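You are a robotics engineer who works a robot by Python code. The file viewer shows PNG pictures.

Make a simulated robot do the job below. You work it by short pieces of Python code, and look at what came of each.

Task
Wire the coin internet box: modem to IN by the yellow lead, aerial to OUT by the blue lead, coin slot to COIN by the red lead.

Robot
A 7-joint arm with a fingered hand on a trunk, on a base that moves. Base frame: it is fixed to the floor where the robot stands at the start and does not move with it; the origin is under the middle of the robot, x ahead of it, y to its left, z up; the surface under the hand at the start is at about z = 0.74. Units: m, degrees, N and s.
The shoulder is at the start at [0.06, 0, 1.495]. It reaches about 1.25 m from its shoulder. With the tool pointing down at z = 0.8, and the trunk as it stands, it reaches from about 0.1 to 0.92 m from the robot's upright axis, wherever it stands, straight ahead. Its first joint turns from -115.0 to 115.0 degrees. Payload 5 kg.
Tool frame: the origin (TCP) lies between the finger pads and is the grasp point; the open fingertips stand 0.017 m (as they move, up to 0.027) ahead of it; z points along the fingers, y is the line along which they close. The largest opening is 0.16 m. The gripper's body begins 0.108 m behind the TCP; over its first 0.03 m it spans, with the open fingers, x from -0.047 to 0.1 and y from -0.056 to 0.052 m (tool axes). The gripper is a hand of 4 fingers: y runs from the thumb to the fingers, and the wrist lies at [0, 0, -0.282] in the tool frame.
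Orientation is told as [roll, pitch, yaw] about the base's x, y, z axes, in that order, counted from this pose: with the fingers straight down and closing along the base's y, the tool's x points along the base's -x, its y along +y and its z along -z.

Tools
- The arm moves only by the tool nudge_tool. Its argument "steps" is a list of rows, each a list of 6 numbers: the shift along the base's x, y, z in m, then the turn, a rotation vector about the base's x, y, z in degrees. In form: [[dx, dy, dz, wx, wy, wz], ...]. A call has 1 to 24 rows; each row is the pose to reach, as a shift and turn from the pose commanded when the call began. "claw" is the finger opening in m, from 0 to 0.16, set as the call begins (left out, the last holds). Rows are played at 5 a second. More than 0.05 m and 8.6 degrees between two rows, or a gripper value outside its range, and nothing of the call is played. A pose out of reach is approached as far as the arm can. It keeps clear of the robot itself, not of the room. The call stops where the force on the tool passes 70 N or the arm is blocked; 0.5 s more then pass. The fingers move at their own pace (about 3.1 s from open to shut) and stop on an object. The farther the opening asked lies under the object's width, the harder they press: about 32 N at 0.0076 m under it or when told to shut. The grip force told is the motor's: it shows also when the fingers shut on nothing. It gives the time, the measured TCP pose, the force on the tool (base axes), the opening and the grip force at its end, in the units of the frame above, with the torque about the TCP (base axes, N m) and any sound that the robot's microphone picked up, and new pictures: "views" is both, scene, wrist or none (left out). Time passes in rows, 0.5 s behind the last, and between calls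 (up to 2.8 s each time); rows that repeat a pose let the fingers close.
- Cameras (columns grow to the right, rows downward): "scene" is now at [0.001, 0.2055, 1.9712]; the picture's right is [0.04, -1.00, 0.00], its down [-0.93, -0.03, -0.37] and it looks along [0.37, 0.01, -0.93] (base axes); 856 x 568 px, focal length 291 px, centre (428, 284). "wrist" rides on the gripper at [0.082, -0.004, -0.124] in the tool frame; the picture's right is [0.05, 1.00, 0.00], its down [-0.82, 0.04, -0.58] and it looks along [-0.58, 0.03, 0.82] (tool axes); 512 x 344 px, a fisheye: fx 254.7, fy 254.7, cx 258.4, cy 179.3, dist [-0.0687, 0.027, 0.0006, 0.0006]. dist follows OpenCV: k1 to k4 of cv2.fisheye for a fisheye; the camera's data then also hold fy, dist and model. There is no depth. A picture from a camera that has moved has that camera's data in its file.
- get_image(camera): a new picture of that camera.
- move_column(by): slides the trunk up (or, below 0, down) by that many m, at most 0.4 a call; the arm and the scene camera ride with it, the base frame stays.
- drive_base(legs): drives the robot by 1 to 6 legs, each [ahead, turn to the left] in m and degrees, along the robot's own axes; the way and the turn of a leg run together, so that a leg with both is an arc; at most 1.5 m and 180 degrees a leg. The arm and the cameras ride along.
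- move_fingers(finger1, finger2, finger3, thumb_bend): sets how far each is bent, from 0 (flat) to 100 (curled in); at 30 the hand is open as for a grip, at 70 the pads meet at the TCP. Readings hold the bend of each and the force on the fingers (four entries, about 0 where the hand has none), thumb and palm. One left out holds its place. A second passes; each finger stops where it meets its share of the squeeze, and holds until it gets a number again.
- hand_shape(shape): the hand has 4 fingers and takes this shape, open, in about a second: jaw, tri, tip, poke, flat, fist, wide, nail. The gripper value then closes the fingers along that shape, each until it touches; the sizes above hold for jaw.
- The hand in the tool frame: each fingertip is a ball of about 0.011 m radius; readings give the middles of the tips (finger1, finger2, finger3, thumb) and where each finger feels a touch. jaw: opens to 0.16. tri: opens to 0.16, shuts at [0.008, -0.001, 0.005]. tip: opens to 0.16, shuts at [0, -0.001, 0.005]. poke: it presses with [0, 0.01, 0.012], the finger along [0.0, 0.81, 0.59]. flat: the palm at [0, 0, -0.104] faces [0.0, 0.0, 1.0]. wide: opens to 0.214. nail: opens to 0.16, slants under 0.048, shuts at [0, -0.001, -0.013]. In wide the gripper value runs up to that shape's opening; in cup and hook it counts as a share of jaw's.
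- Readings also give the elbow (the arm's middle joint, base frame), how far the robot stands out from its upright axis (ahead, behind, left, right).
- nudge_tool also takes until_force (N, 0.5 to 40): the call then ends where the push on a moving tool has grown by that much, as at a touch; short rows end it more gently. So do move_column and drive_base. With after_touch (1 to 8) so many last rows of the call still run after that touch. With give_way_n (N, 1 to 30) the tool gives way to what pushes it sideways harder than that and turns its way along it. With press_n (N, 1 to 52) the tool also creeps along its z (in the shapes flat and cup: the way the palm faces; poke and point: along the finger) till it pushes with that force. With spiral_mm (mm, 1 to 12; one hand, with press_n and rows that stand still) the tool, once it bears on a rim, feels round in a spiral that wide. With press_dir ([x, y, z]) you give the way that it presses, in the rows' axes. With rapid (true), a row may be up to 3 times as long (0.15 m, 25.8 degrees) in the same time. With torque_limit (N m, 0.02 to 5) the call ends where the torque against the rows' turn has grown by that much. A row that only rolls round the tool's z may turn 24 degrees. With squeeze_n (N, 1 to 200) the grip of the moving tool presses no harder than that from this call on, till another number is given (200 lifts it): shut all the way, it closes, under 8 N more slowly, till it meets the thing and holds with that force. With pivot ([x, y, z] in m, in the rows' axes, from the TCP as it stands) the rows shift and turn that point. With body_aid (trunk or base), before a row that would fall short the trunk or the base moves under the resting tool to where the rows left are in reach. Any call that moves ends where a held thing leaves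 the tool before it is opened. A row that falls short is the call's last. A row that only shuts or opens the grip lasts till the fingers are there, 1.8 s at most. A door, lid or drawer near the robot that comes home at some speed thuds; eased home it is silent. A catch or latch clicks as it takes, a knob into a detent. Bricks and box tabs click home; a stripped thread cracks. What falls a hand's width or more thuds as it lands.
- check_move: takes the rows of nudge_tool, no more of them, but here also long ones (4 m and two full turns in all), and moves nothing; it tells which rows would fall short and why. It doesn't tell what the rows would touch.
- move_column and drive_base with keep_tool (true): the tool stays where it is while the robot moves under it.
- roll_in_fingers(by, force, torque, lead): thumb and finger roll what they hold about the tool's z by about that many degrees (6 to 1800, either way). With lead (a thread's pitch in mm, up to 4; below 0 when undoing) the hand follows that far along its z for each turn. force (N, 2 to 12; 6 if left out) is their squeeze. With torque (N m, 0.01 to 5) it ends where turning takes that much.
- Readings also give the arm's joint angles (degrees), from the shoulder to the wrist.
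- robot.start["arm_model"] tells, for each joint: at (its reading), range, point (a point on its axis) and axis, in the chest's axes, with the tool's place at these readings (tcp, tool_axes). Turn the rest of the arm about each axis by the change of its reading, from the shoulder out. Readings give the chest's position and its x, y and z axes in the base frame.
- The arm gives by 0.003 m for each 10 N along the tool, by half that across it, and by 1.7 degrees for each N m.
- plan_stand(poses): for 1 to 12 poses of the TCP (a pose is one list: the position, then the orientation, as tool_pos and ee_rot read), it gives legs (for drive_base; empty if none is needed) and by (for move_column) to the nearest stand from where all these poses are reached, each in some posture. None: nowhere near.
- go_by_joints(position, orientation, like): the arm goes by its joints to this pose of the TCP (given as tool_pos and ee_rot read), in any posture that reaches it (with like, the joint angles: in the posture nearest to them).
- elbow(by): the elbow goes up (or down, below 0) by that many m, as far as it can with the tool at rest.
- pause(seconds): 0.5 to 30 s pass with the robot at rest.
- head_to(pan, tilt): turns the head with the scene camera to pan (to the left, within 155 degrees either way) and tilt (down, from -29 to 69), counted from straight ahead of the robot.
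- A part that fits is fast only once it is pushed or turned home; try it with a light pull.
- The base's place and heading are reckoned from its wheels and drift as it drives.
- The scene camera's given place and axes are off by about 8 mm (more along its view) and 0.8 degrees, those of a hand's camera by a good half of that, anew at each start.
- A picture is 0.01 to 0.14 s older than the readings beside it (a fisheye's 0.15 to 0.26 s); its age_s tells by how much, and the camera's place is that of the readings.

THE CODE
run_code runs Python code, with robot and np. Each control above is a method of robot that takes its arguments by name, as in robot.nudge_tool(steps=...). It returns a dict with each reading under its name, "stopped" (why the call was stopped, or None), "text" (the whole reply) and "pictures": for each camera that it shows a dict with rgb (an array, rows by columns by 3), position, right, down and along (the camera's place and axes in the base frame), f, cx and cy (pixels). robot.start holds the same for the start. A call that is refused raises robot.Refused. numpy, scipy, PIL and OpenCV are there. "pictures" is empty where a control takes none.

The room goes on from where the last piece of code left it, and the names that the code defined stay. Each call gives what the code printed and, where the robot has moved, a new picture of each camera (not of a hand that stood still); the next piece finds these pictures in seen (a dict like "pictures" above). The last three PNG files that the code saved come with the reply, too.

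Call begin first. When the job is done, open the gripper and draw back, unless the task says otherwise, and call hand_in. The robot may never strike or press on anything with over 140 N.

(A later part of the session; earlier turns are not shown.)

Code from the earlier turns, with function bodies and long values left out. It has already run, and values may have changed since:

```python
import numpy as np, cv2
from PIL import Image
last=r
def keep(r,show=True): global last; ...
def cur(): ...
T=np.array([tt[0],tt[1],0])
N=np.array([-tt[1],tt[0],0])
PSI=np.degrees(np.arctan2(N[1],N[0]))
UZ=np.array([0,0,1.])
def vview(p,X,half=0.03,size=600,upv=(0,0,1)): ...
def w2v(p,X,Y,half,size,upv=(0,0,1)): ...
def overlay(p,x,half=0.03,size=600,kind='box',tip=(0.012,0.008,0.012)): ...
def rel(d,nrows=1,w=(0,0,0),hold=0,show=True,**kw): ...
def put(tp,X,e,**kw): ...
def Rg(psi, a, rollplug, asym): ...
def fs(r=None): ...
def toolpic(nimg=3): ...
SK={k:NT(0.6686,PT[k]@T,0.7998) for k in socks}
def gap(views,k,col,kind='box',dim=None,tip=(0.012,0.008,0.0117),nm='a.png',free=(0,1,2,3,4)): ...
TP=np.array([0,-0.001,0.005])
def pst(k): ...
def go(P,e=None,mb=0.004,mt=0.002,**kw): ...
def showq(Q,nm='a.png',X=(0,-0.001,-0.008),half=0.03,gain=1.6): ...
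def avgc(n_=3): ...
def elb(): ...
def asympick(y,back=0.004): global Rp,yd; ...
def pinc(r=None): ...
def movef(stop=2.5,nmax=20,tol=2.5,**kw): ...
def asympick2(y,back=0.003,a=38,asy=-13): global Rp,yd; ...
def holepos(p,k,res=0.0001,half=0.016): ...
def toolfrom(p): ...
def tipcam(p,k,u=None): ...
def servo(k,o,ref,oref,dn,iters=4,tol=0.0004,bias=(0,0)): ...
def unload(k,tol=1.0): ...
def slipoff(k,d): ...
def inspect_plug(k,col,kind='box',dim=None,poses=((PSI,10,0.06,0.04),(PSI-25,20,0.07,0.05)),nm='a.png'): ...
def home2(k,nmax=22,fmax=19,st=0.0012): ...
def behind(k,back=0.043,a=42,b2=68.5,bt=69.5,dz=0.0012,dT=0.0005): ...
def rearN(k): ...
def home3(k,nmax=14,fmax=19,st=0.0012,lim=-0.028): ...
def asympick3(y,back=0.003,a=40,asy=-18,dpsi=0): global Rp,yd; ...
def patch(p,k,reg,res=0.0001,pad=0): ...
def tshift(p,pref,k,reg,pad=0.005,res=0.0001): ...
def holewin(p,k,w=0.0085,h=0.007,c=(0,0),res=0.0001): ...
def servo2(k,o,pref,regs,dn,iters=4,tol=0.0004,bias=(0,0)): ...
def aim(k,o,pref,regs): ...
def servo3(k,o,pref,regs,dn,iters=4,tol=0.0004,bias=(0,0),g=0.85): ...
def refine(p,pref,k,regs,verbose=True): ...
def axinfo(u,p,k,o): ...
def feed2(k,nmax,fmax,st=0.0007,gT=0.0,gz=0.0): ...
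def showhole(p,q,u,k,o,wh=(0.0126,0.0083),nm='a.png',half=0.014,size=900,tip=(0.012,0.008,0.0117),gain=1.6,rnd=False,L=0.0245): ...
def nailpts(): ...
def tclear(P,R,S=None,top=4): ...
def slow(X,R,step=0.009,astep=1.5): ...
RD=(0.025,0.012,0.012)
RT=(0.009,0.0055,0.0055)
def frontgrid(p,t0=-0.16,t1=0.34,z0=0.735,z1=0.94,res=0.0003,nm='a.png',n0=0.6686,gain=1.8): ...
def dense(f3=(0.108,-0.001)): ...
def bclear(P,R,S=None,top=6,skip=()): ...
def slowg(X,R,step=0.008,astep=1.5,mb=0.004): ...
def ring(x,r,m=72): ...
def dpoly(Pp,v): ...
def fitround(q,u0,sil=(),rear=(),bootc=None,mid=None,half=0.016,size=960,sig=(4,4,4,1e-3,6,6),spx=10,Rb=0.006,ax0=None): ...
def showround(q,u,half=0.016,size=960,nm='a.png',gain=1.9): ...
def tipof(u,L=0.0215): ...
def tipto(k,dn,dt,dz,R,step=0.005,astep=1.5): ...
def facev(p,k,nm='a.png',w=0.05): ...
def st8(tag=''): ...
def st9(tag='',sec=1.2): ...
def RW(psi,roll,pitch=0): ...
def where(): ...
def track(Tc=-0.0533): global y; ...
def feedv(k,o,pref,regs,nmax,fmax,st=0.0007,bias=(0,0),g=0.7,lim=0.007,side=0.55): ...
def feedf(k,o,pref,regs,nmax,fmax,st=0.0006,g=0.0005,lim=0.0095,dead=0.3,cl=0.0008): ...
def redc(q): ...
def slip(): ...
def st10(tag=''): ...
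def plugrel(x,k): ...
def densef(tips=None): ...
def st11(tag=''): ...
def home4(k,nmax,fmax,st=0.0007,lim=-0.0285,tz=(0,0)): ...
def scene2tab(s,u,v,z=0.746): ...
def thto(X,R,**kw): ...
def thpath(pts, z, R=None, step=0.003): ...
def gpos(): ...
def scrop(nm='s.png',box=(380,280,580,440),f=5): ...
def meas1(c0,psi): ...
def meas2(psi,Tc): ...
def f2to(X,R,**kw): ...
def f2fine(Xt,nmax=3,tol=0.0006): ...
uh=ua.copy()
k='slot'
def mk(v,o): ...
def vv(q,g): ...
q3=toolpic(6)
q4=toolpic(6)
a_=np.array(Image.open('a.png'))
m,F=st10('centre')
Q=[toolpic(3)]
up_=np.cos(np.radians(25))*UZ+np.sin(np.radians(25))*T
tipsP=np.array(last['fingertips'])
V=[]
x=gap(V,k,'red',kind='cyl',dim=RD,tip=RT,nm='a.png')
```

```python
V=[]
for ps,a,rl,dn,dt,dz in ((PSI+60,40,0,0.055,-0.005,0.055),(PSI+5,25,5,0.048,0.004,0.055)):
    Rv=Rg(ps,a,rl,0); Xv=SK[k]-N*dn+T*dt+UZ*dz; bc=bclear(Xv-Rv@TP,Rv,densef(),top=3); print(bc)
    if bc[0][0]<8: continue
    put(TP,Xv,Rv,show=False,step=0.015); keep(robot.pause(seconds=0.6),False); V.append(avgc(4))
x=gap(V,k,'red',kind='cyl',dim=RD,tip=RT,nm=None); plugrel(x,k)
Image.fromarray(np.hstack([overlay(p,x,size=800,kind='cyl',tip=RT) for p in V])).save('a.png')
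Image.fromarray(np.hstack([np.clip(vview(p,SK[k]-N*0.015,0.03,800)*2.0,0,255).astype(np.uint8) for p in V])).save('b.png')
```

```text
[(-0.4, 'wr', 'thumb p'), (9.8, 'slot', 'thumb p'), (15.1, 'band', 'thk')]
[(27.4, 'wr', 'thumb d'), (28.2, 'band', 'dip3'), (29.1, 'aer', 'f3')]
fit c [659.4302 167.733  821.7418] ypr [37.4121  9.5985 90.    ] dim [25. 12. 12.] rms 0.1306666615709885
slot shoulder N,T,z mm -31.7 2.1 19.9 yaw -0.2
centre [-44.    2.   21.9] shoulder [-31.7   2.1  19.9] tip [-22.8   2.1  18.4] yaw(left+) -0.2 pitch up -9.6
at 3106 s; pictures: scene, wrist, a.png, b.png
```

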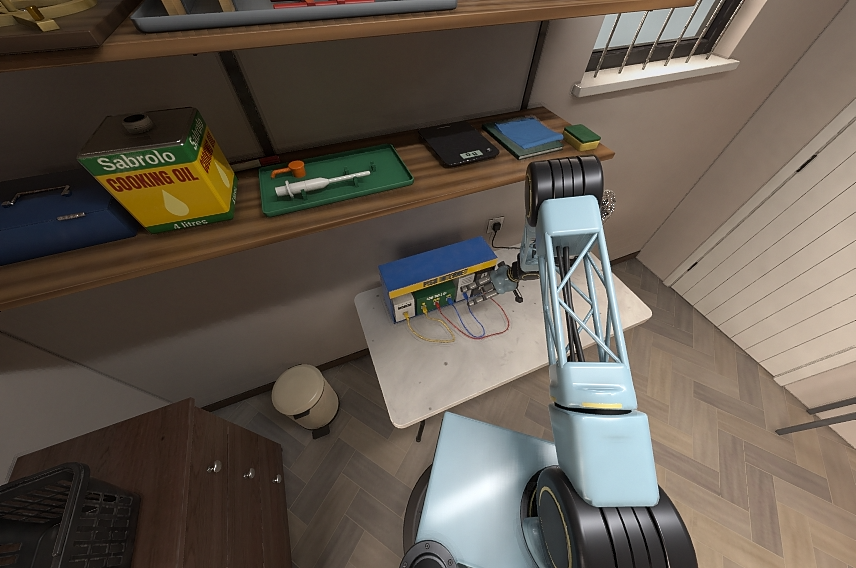

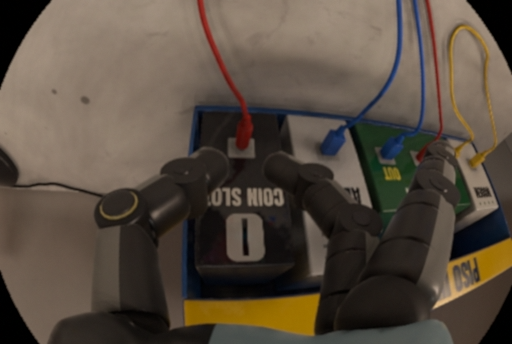

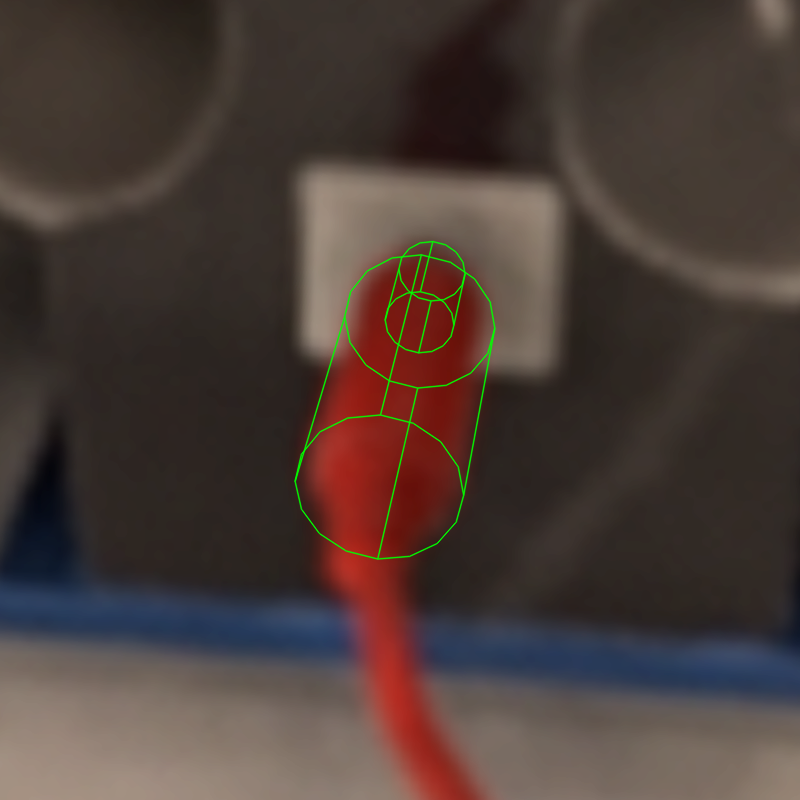

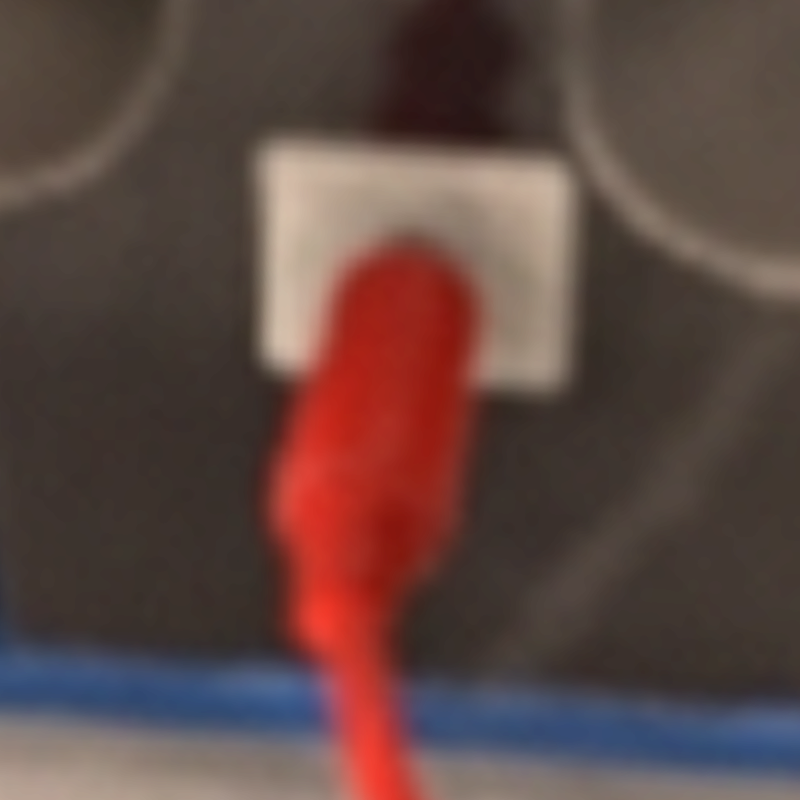

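```python
ps,a,rl,dn,dt,dz=(PSI+42,35,8,0.07,0.01,0.062)
Rv=Rg(ps,a,rl,0); Xv=SK[k]-N*dn+T*dt+UZ*dz; bc=bclear(Xv-Rv@TP,Rv,densef(),top=3); print(bc)
if bc[0][0]>10:
    put(TP,Xv,Rv,show=False,step=0.015); keep(robot.pause(seconds=0.6),False); V.append(avgc(4))
x=gap(V,k,'red',kind='cyl',dim=RD,tip=RT,nm=None); plugrel(x,k)
Image.fromarray(np.hstack([overlay(p,x,size=800,kind='cyl',tip=RT) for p in V])).save('a.png')
Image.fromarray(np.hstack([np.clip(vview(p,SK[k]-N*0.015,0.03,800)*2.0,0,255).astype(np.uint8) for p in V])).save('b.png')
```

```text
[(27.4, 'wr', 'thd'), (37.6, 'slot', 'thd'), (43.1, 'band', 'thumb p')]
fit c [678.6018 186.4189 799.6368] ypr [32.678  -5.5131 90.    ] dim [25. 12. 12.] rms 0.25205659312788964
slot shoulder N,T,z mm -5.0 0.0 1.0 yaw -5.0
centre [-17.4  -1.1  -0.2] shoulder [-5.  0.  1.] tip [3.9 0.8 1.9] yaw(left+) -5.0 pitch up 5.5
at 3108 s; pictures: scene, wrist, a.png, b.png
```

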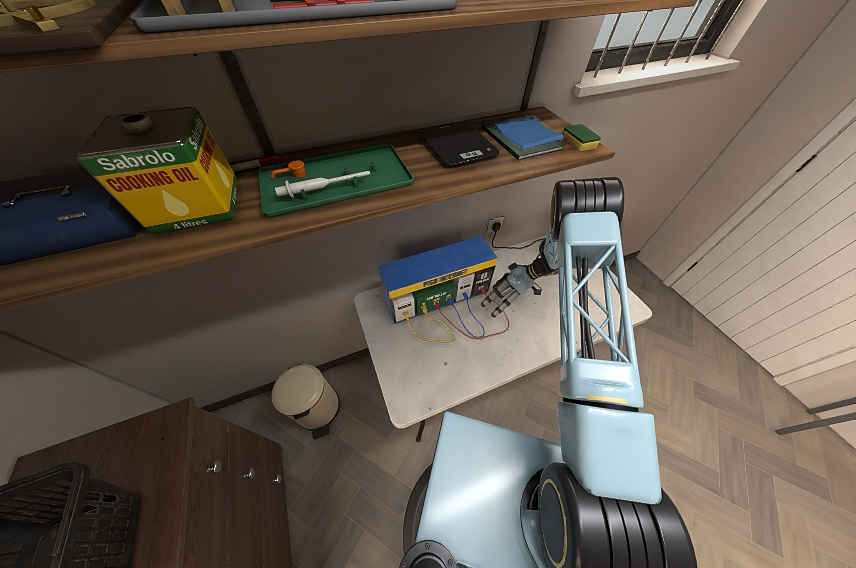

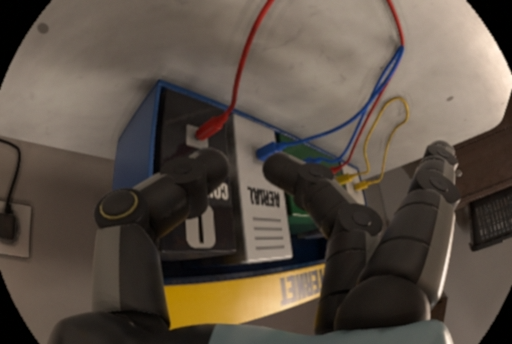

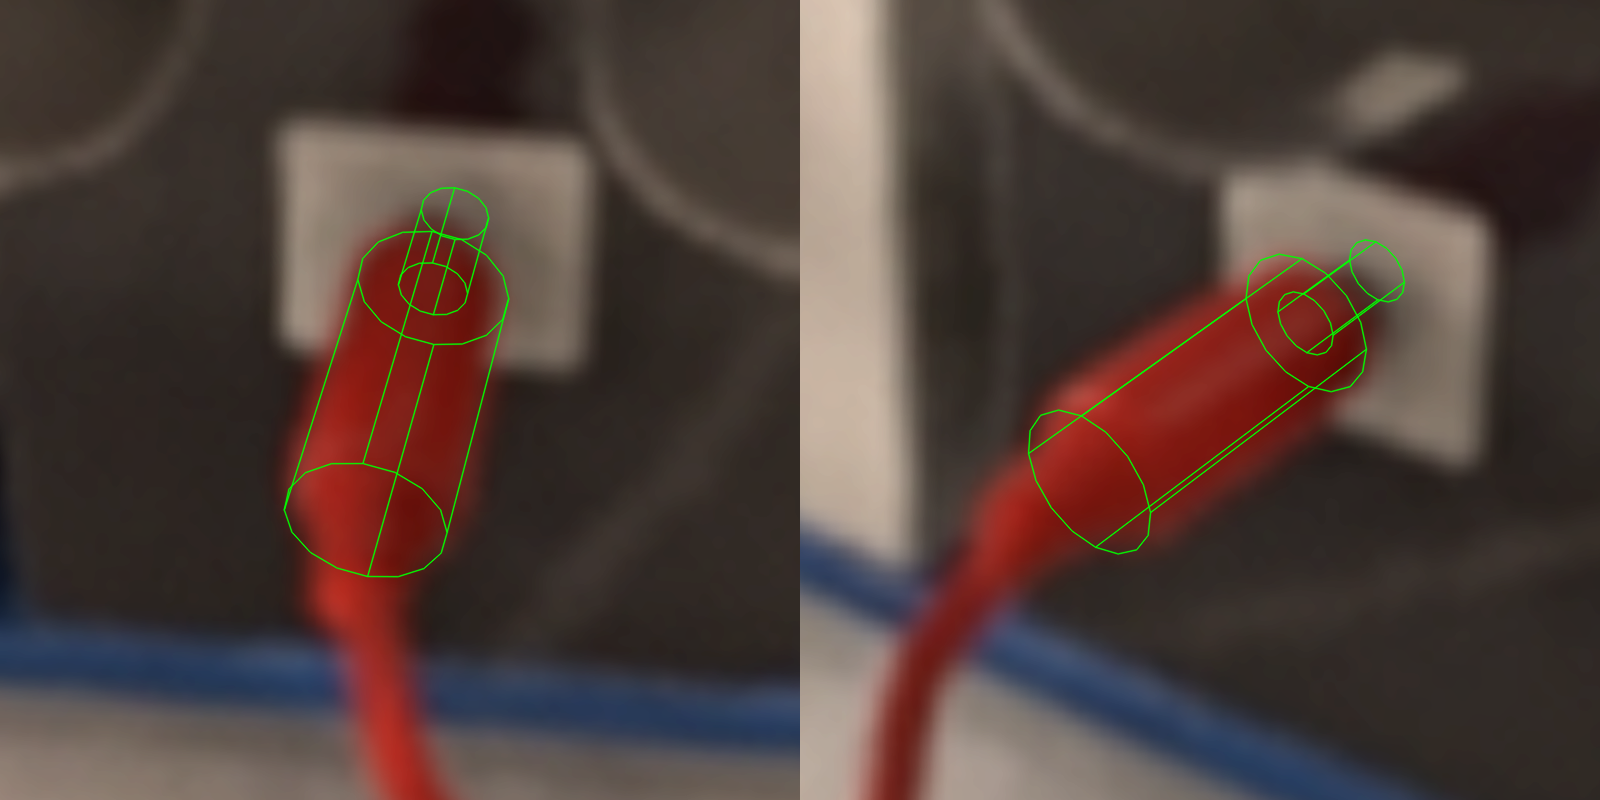

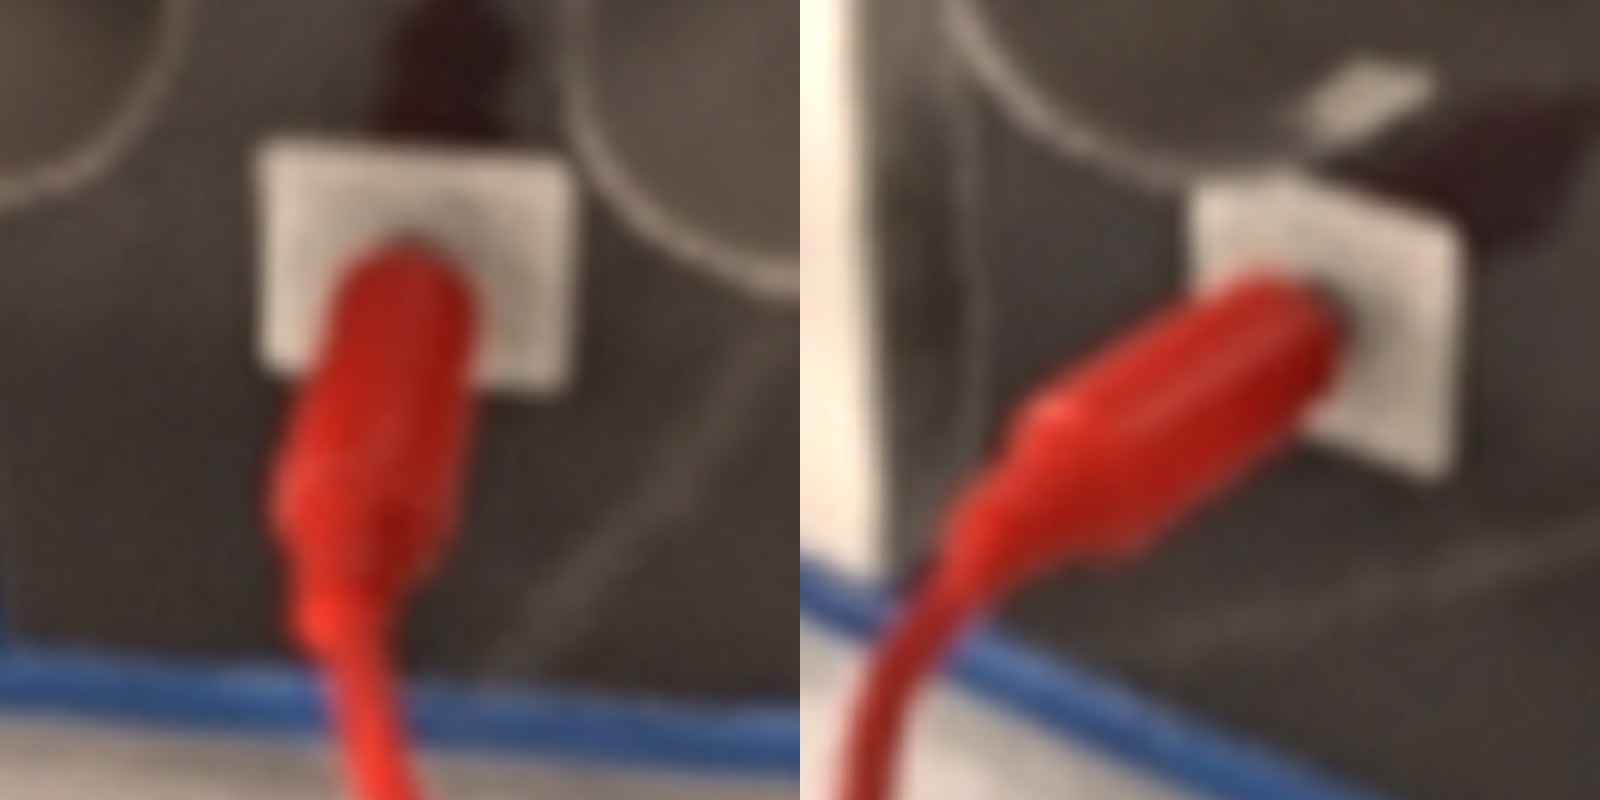

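```python
Rh=Rg(PSI+1,50,20,0); up_=np.cos(np.radians(20))*UZ+np.sin(np.radians(20))*T
Xb=SK[k]-N*0.0375-T*0.001-UZ*0.0012
put(TP,SK[k]-N*0.07+up_*0.055,Rg(PSI+15,45,15,0),show=False,step=0.015)
put(TP,Xb+up_*0.03-N*0.008,Rh,show=False,step=0.008)
put(TP,Xb+up_*0.012-N*0.002,Rh,show=False,step=0.003); keep(robot.pause(seconds=0.6),False); pst(k); q1=toolpic(3)
r=put(TP,Xb,Rh,show=False,step=0.0015,until_force=1.5); print(r['stopped']); keep(robot.pause(seconds=0.6),False); pst(k); fs()
p=avgc(4); q2=toolpic(3)
im=[]
for q in (q1,q2):
    v=np.clip(vview(q,TP,0.025,800,(-1,0,0))*2.0,0,255).astype(np.uint8).copy()
    a_=w2v(q,TP,np.array([last['fingertips'][1],last['fingertips'][3],TP]),0.025,800,(-1,0,0)).astype(int)
    cv2.line(v,tuple(a_[0]),tuple(a_[1]),(0,255,0),1); cv2.circle(v,tuple(a_[2]),5,(0,255,0),1); im.append(v)
Image.fromarray(np.hstack(im)).save('a.png')
```

```text
pinch N,T,z mm -38.8 4.1 9.7  F N,T,z 0.1 -0.1 -0.2  M 0.01 0.02 -0.05 ff [0.0, 0.0, 0.1, 0.0, 0.0, 0.1] w 0.0195 []
None
 pinch N,T,z mm -36.9 -0.7 -2.0  F N,T,z 0.1 0.2 0.0  M -0.02 -0.02 0.03 ff [0.0, 0.0, 0.0, 0.1, 0.1, 0.0] w 0.0195 []
 bend [2.0, 65.0, 1.0, 65.0] ff [0.0, 0.0, 0.0, 0.1, 0.1, 0.0] f2 [0.0003 0.02   0.0073] th [ 0.0003 -0.0229  0.0046] dist 0.043 ang 3.6 touch None gf 0.1 F [-0.1, 0.2, -0.6]
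at 3116 s; pictures: scene, wrist, a.png
```

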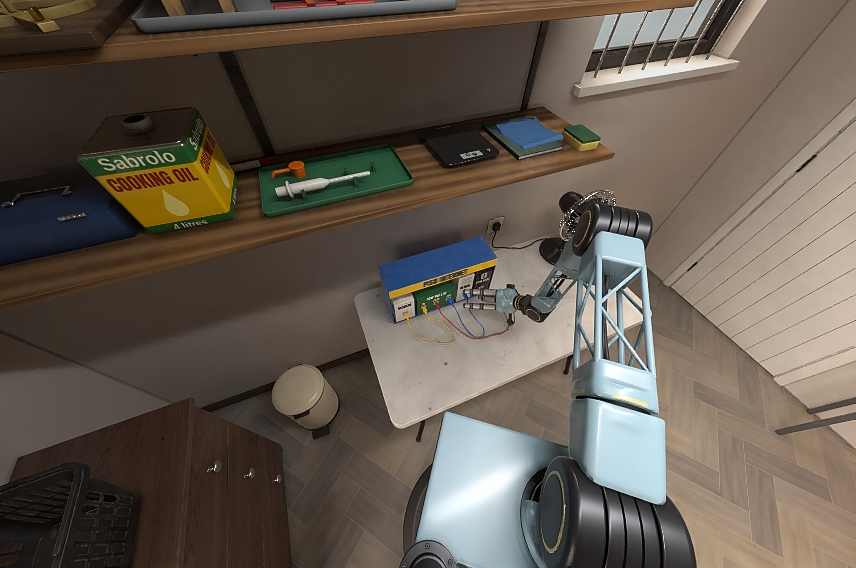

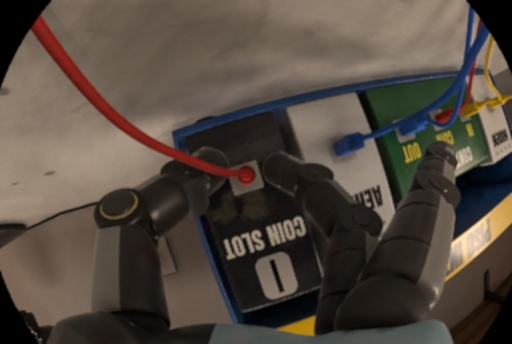

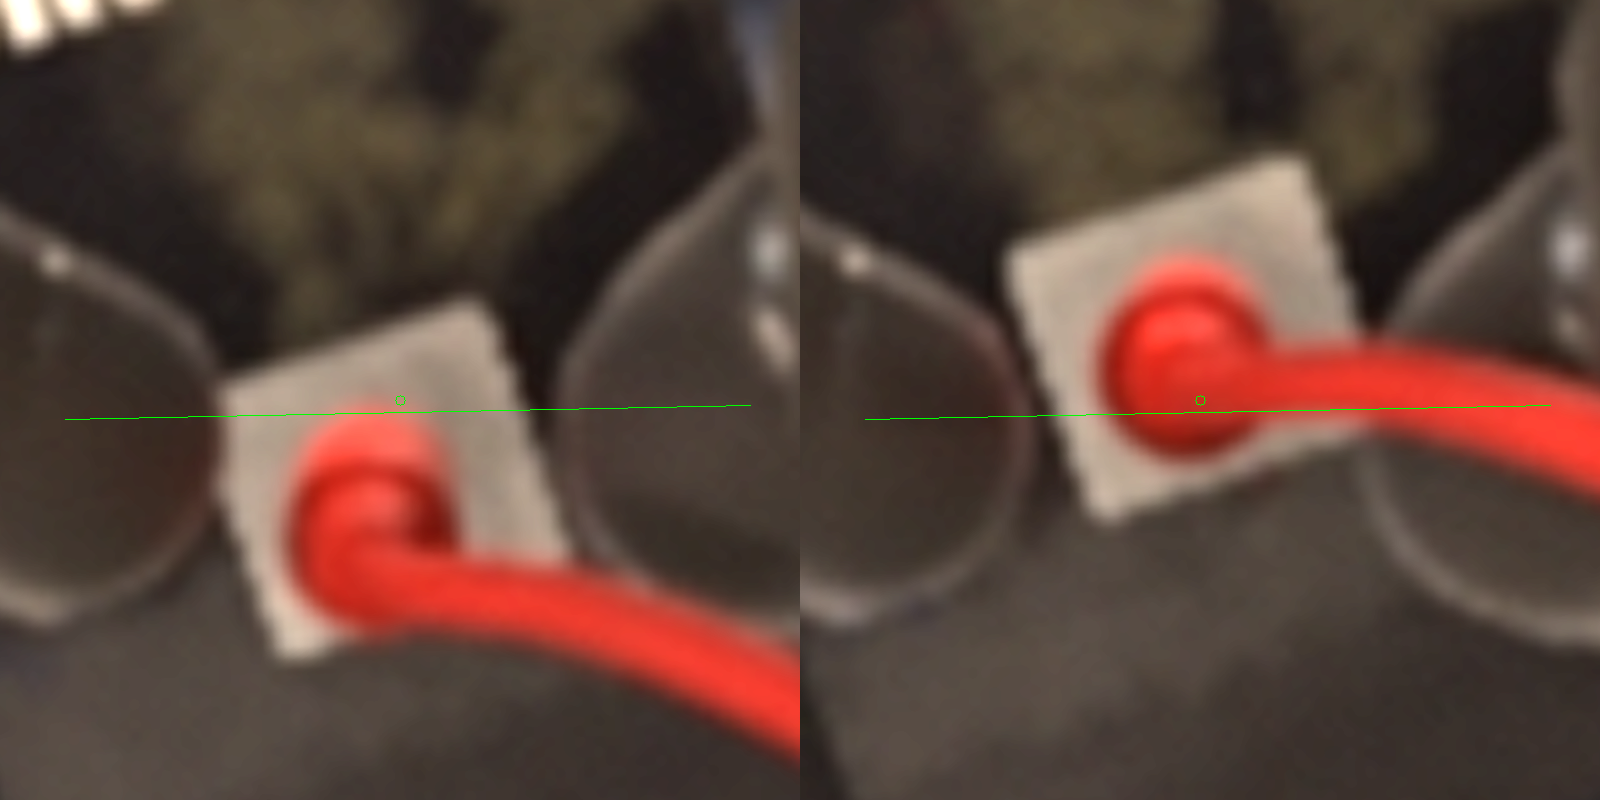

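```python
def pinchpic(Q):
    im=[]
    for q,tp_ in Q:
        v=np.clip(vview(q,TP,0.025,800,(-1,0,0))*2.0,0,255).astype(np.uint8).copy()
        a_=w2v(q,TP,np.array([tp_[1],tp_[3],TP]),0.025,800,(-1,0,0)).astype(int)
        cv2.line(v,tuple(a_[0]),tuple(a_[1]),(0,255,0),1); cv2.circle(v,tuple(a_[2]),5,(0,255,0),1); im.append(v)
    Image.fromarray(np.hstack(im)).save('a.png')
rel(up_*0.0019-T*0.0005,3,hold=3,show=False); keep(robot.pause(seconds=0.6),False); pst(k); Q=[(toolpic(3),last['fingertips'])]
pinchpic(Q)
```

```text
pinch N,T,z mm -38.4 0.9 -0.9  F N,T,z -0.1 0.2 -0.3  M 0.02 0.01 0.02 ff [0.1, 0.0, 0.0, 0.0, 0.0, 0.0] w 0.0195 []
at 3118 s; pictures: scene, wrist, a.png
```

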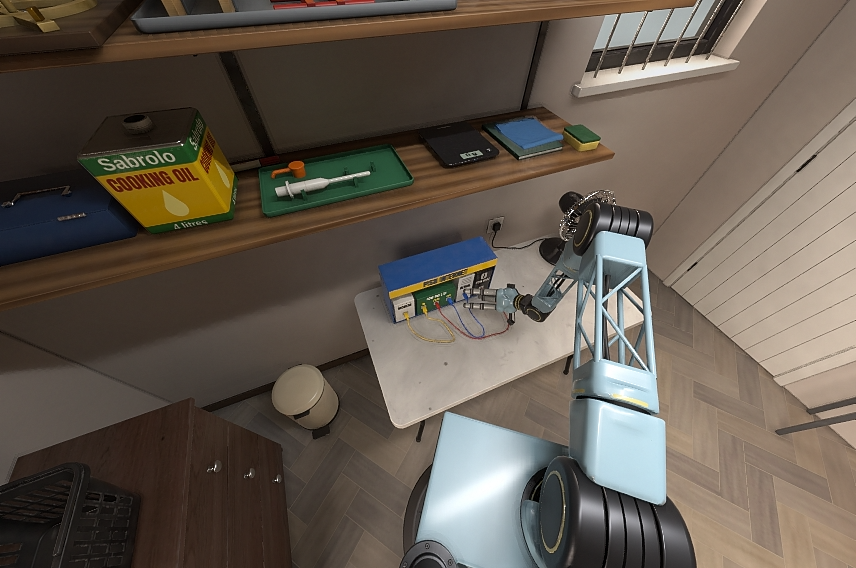

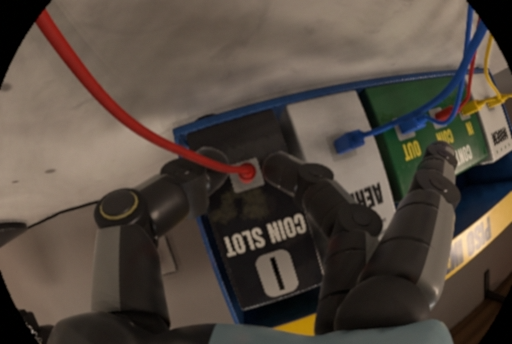

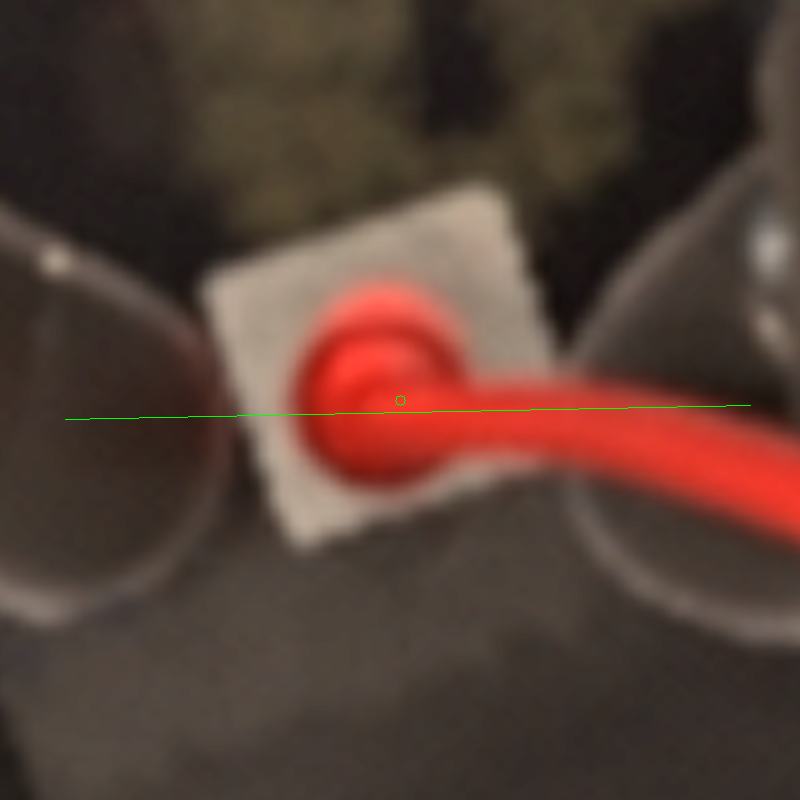

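```python
rel(N*0.0012-T*0.0008,2,hold=3,show=False); keep(robot.pause(seconds=0.6),False); pst(k); Q=[(toolpic(3),last['fingertips'])]
rel([0,0,0],1,hold=12,claw=0,squeeze_n=6,show=False); keep(robot.pause(seconds=0.8),False); pst(k); fs(); Q.append((toolpic(3),last['fingertips']))
pinchpic(Q)
```

```text
pinch N,T,z mm -36.5 -1.4 -0.3  F N,T,z 0.1 0.0 0.4  M 0.0 -0.02 -0.01 ff [0.0, 0.0, 0.0, 0.1, 0.1, 0.0] w 0.0195 []
 pinch N,T,z mm -36.6 -1.4 -0.3  F N,T,z -0.3 -0.3 0.2  M 0.02 0.01 0.03 ff [0.1, 6.9, 0.0, 0.0, 6.0, 0.0] w 0.0008 []
 bend [17.0, 70.0, 27.0, 69.0] ff [0.1, 6.9, 0.0, 0.0, 6.0, 0.0] f2 [0.0006 0.0113 0.0067] th [-0.0002 -0.0145  0.0037] dist 0.026 ang 6.6 touch [None, [-0.002, 0.0037, 0.0083], None, [-0.0017, -0.0043, 0.0064]] gf 6.0 F [-1.0, -0.2, 0.0]
at 3124 s; pictures: scene, wrist, a.png
```

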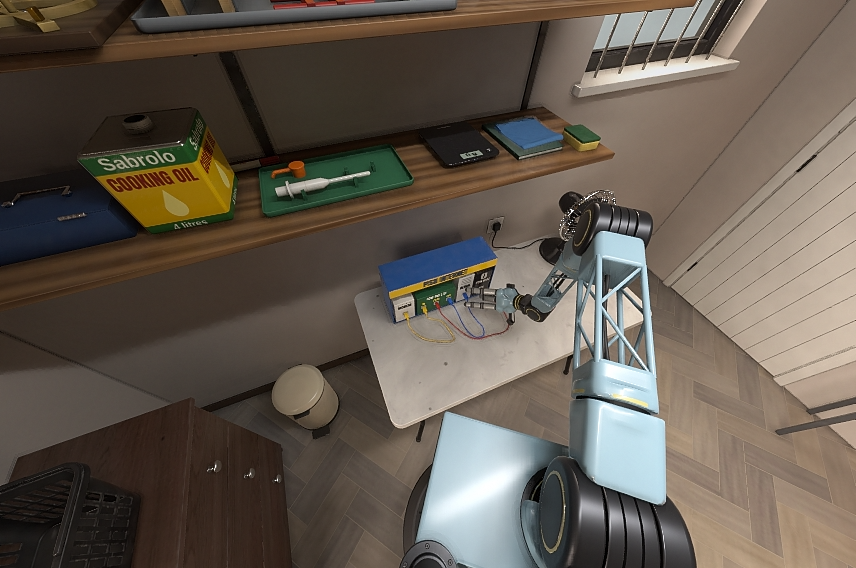

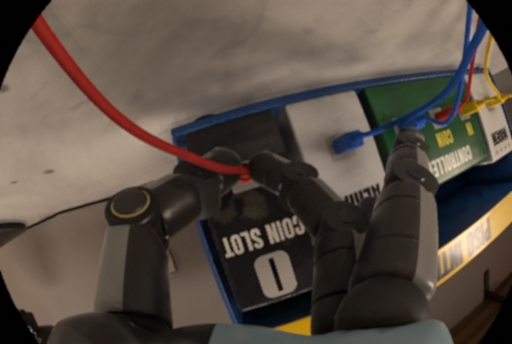

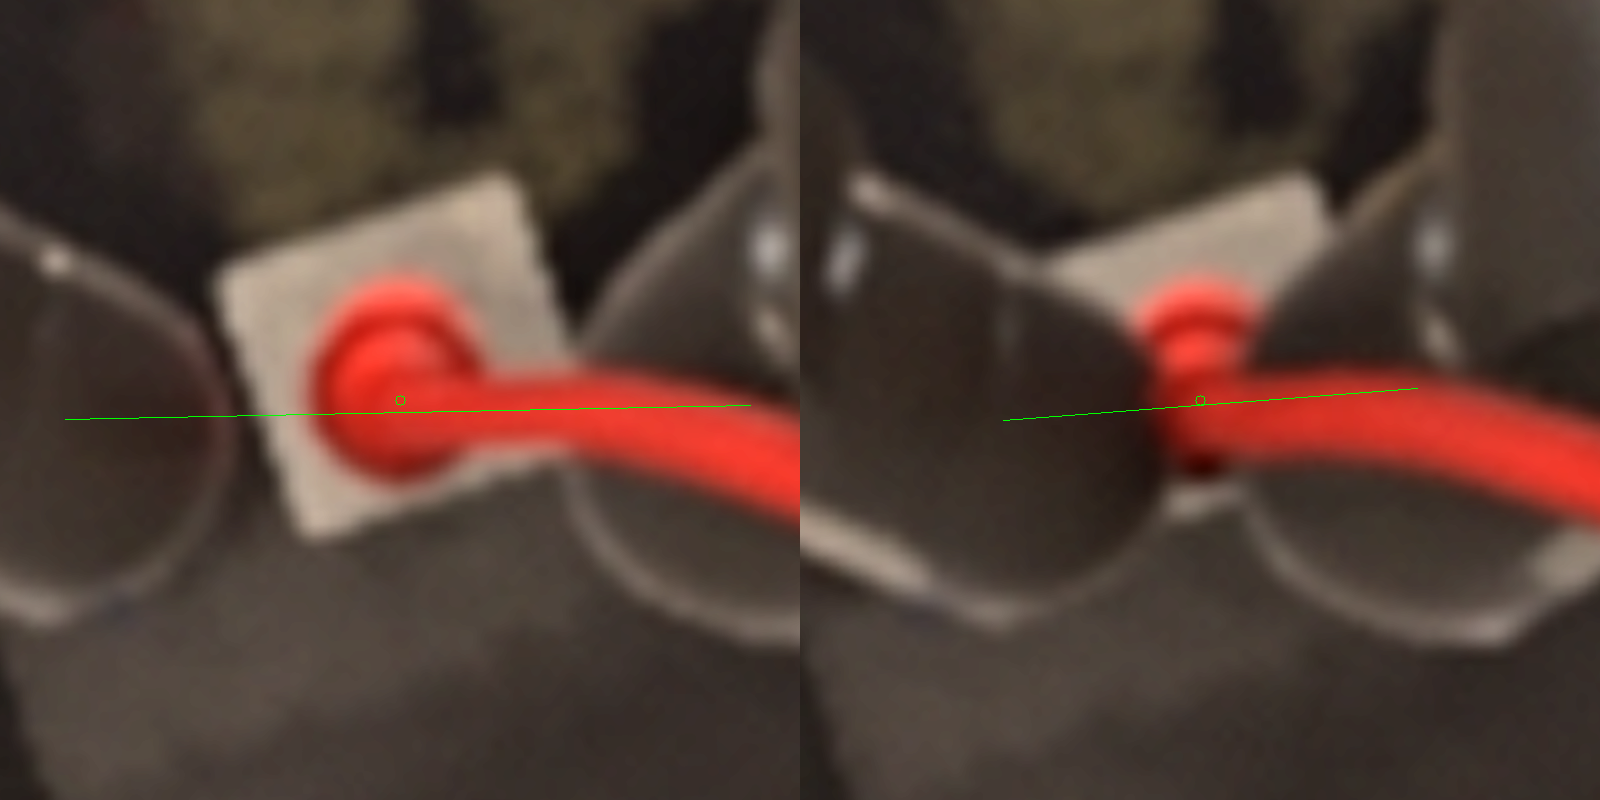

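```python
rel([0,0,0],1,hold=6,claw=0,squeeze_n=9,show=False); keep(robot.pause(seconds=0.8),False); pst(k); fs()
P_,R_=cur(); bc=bclear(P_+N*0.007,R_,densef(),top=4); print(bc)
if bc[0][0]>2:
    F=home4(k,12,14,st=0.0007,lim=-0.0285)
pinchpic([(toolpic(3),last['fingertips'])])
```

```text
pinch N,T,z mm -36.7 -1.5 -0.3  F N,T,z -0.6 -0.4 -0.3  M -0.01 -0.02 0.02 ff [0.0, 8.9, 0.0, 0.1, 7.7, 0.0] w 0.0004 []
 bend [17.0, 70.0, 27.0, 69.0] ff [0.0, 8.9, 0.0, 0.1, 7.7, 0.0] f2 [0.0006 0.0113 0.0067] th [-0.0002 -0.0145  0.0037] dist 0.026 ang 6.6 touch [None, [-0.0023, 0.0027, 0.0083], None, [-0.0023, -0.0055, 0.0062]] gf 9.0 F [-0.9, -0.8, -0.9]
[(0.6, 'aer', 'f3'), (17.1, 'baerial', 'f1'), (17.3, 'slot', 'th'), (20.5, 'wr', 'thumb d')]
at 3127 s; pictures: scene, wrist, a.png
```

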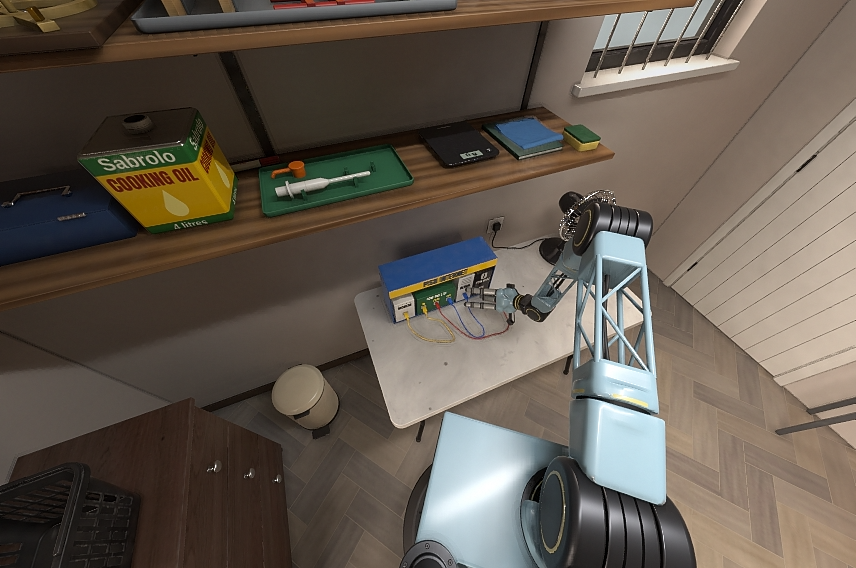

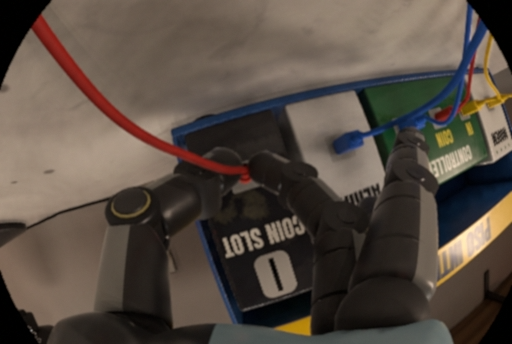

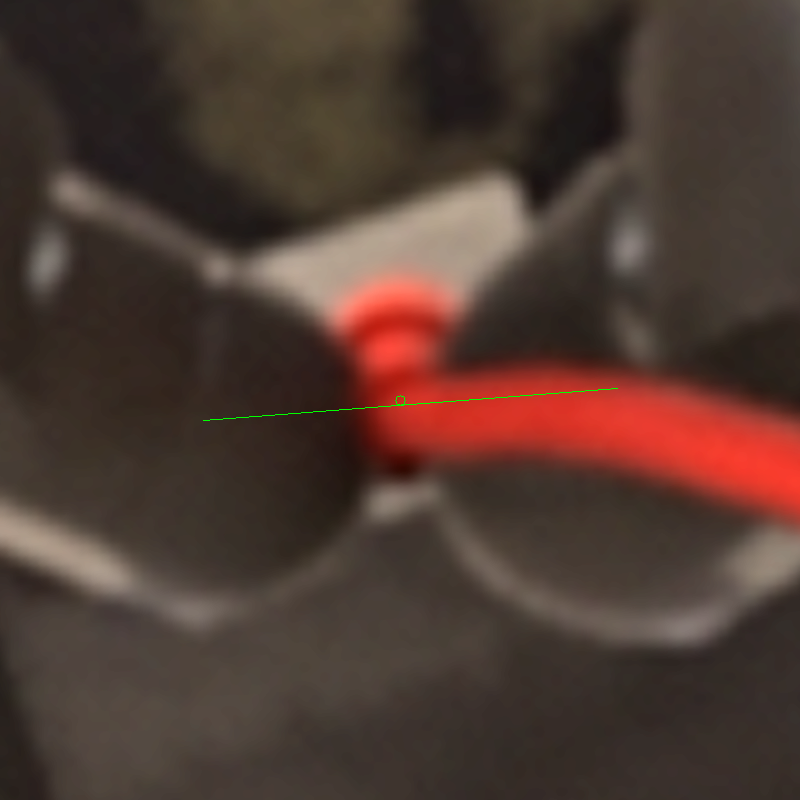

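```python
P_,R_=cur(); piv=R_@TP
r=robot.nudge_tool(steps=[[0,0,0,0,0,a_] for a_ in (0.5,1.0,1.5,2.0,2.0,2.0)],pivot=[float(v) for v in piv]); keep(r,False); keep(robot.pause(seconds=0.8),False); F=pst(k); fs()
P_,R_=cur(); bc=bclear(P_+N*0.007,R_,densef(),top=4); print(bc)
if bc[0][0]>2 and np.hypot(F@T,F[2])<1.5:
    F=home4(k,12,14,st=0.0007,lim=-0.0285)
pinchpic([(toolpic(3),last['fingertips'])])
```

```text
pinch N,T,z mm -36.6 -1.3 -0.6  F N,T,z -0.5 0.2 -0.3  M 0.0 -0.02 -0.01 ff [0.0, 8.7, 0.0, 0.0, 8.6, 0.0] w 0.0005 []
 bend [17.0, 70.0, 27.0, 69.0] ff [0.0, 8.7, 0.0, 0.0, 8.6, 0.0] f2 [0.0006 0.0113 0.0067] th [-0.0002 -0.0145  0.0037] dist 0.026 ang 6.6 touch [None, [-0.0018, 0.0033, 0.0069], None, [-0.002, -0.0043, 0.0056]] gf 8.9 F [0.6, 0.0, -0.2]
[(3.5, 'aer', 'f3'), (16.8, 'slot', 'th'), (18.6, 'baerial', 'f1'), (19.5, 'wr', 'thumb d')]
 pinch N,T,z mm -36.5 -1.2 -0.1  F N,T,z -2.7 0.2 0.1  M -0.04 -0.03 -0.02 ff [0.0, 9.3, 0.0, 0.1, 9.0, 0.0] w 0.0006 []
 pinch N,T,z mm -36.4 -1.4 -0.3  F N,T,z -2.9 0.4 0.1  M 0.02 -0.01 0.02 ff [0.1, 9.3, 0.0, 0.0, 9.4, 0.0] w 0.0006 []
 pinch N,T,z mm -36.2 -1.3 -0.5  F N,T,z -5.3 0.2 -0.2  M -0.01 -0.03 0.02 ff [0.0, 10.1, 0.1, 0.0, 9.8, 0.0] w 0.0007 []
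 pinch N,T,z mm -36.1 -0.7 0.8  F N,T,z -5.5 0.0 -0.1  M 0.04 -0.03 0.04 ff [0.0, 10.1, 0.0, 0.0, 10.0, 0.1] w 0.0007 []
 pinch N,T,z mm -35.7 -0.9 0.4  F N,T,z -7.6 0.0 0.1  M 0.01 -0.04 -0.01 ff [0.0, 10.9, 0.0, 0.0, 10.8, 0.0] w 0.0007 []
 pinch N,T,z mm -35.7 -1.0 0.4  F N,T,z -7.4 0.2 -0.1  M 0.01 -0.02 0.01 ff [0.1, 11.0, 0.0, 0.0, 10.7, 0.1] w 0.0007 []
 pinch N,T,z mm -34.9 -1.4 -1.1  F N,T,z -9.0 -0.1 -0.4  M -0.0 -0.01 0.04 ff [0.0, 11.7, 0.0, 0.1, 10.9, 0.0] w 0.0007 []
 pinch N,T,z mm -34.5 -1.1 -0.6  F N,T,z -9.5 -0.1 0.2  M -0.01 -0.03 0.01 ff [0.0, 12.1, 0.0, 0.0, 11.3, 0.0] w 0.0007 []
 pinch N,T,z mm -34.5 -0.5 0.4  F N,T,z -9.7 0.2 0.3  M -0.0 -0.01 0.04 ff [0.0, 12.0, 0.2, 0.1, 11.3, 0.0] w 0.0007 []
 pinch N,T,z mm -34.7 0.5 -1.0  F N,T,z -11.3 -0.6 -0.3  M -0.06 -0.01 0.03 ff [0.0, 13.2, 0.1, 0.0, 11.3, 0.1] w 0.0008 []
 pinch N,T,z mm -32.4 -1.0 0.2  F N,T,z -10.2 -0.3 -0.1  M -0.02 -0.03 0.0 ff [0.1, 12.0, 0.0, 0.1, 11.3, 0.1] w 0.0008 []
 pinch N,T,z mm -31.9 -1.0 -0.3  F N,T,z -9.1 -0.4 0.2  M 0.02 -0.04 -0.01 ff [0.1, 12.2, 0.0, 0.1, 11.3, 0.1] w 0.0008 []
 bend [17.0, 70.0, 27.0, 69.0] ff [0.1, 12.2, 0.0, 0.1, 11.3, 0.1] f2 [0.0006 0.0113 0.0067] th [ 0.0003 -0.0145  0.0029] dist 0.0261 ang 8.4 touch [None, [-0.0017, 0.0036, 0.0083], None, [-0.003, -0.0047, 0.0061]] gf 8.3 F [-7.9, -4.9, 0.7]
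at 3137 s; pictures: scene, wrist, a.png
```

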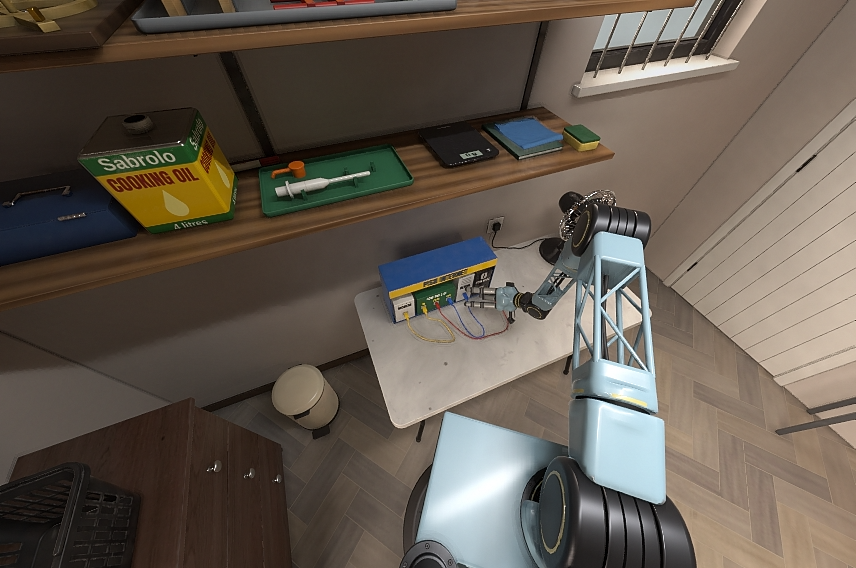

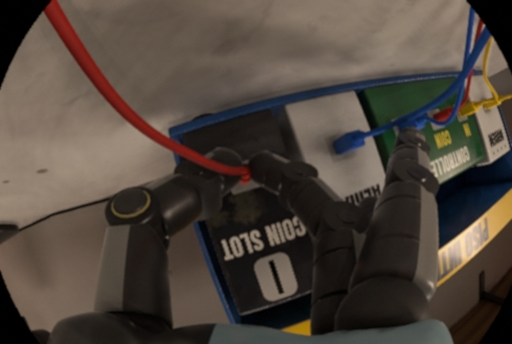

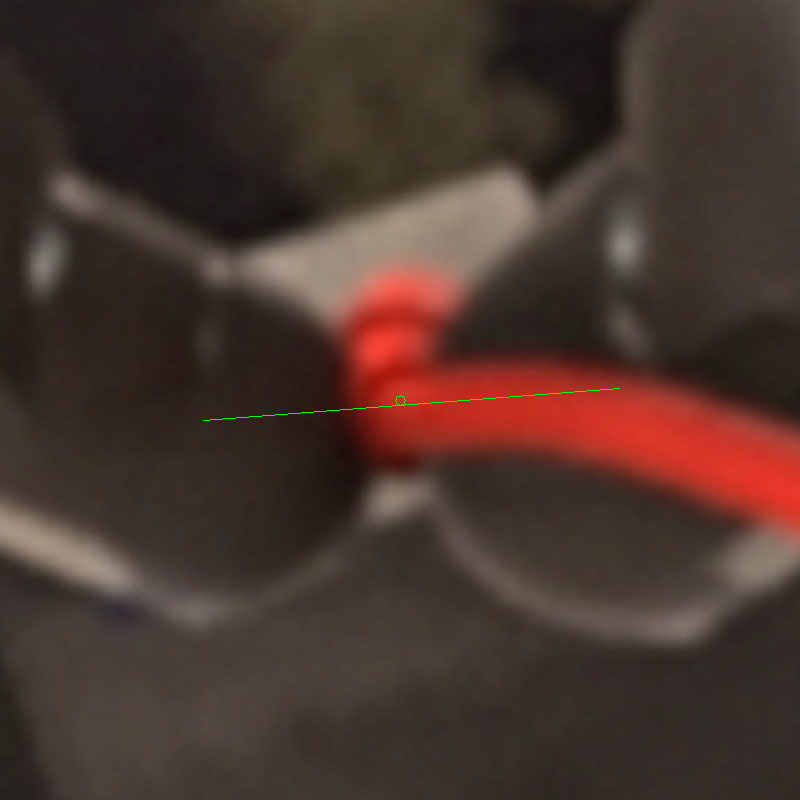

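```python
F=home4(k,6,15,st=0.0006,lim=-0.028)
print([l for l in last['text'].split('\n') if 'heard' in l])
```

```text
pinch N,T,z mm -31.8 -1.0 0.1  F N,T,z -8.9 -0.4 -0.0  M -0.02 -0.02 0.01 ff [0.0, 12.2, 0.0, 0.0, 11.3, 0.0] w 0.0008 ['heard: snap']
 bend [17.0, 70.0, 27.0, 69.0] ff [0.0, 12.2, 0.0, 0.0, 11.3, 0.0] f2 [0.0006 0.0113 0.0067] th [ 0.0003 -0.0145  0.0029] dist 0.0261 ang 8.4 touch [None, [-0.0021, 0.0036, 0.0077], None, [-0.0026, -0.0051, 0.0064]] gf 8.8 F [-7.0, -5.7, 0.3]
['heard: snap']
at 3138 s; pictures: scene, wrist
```

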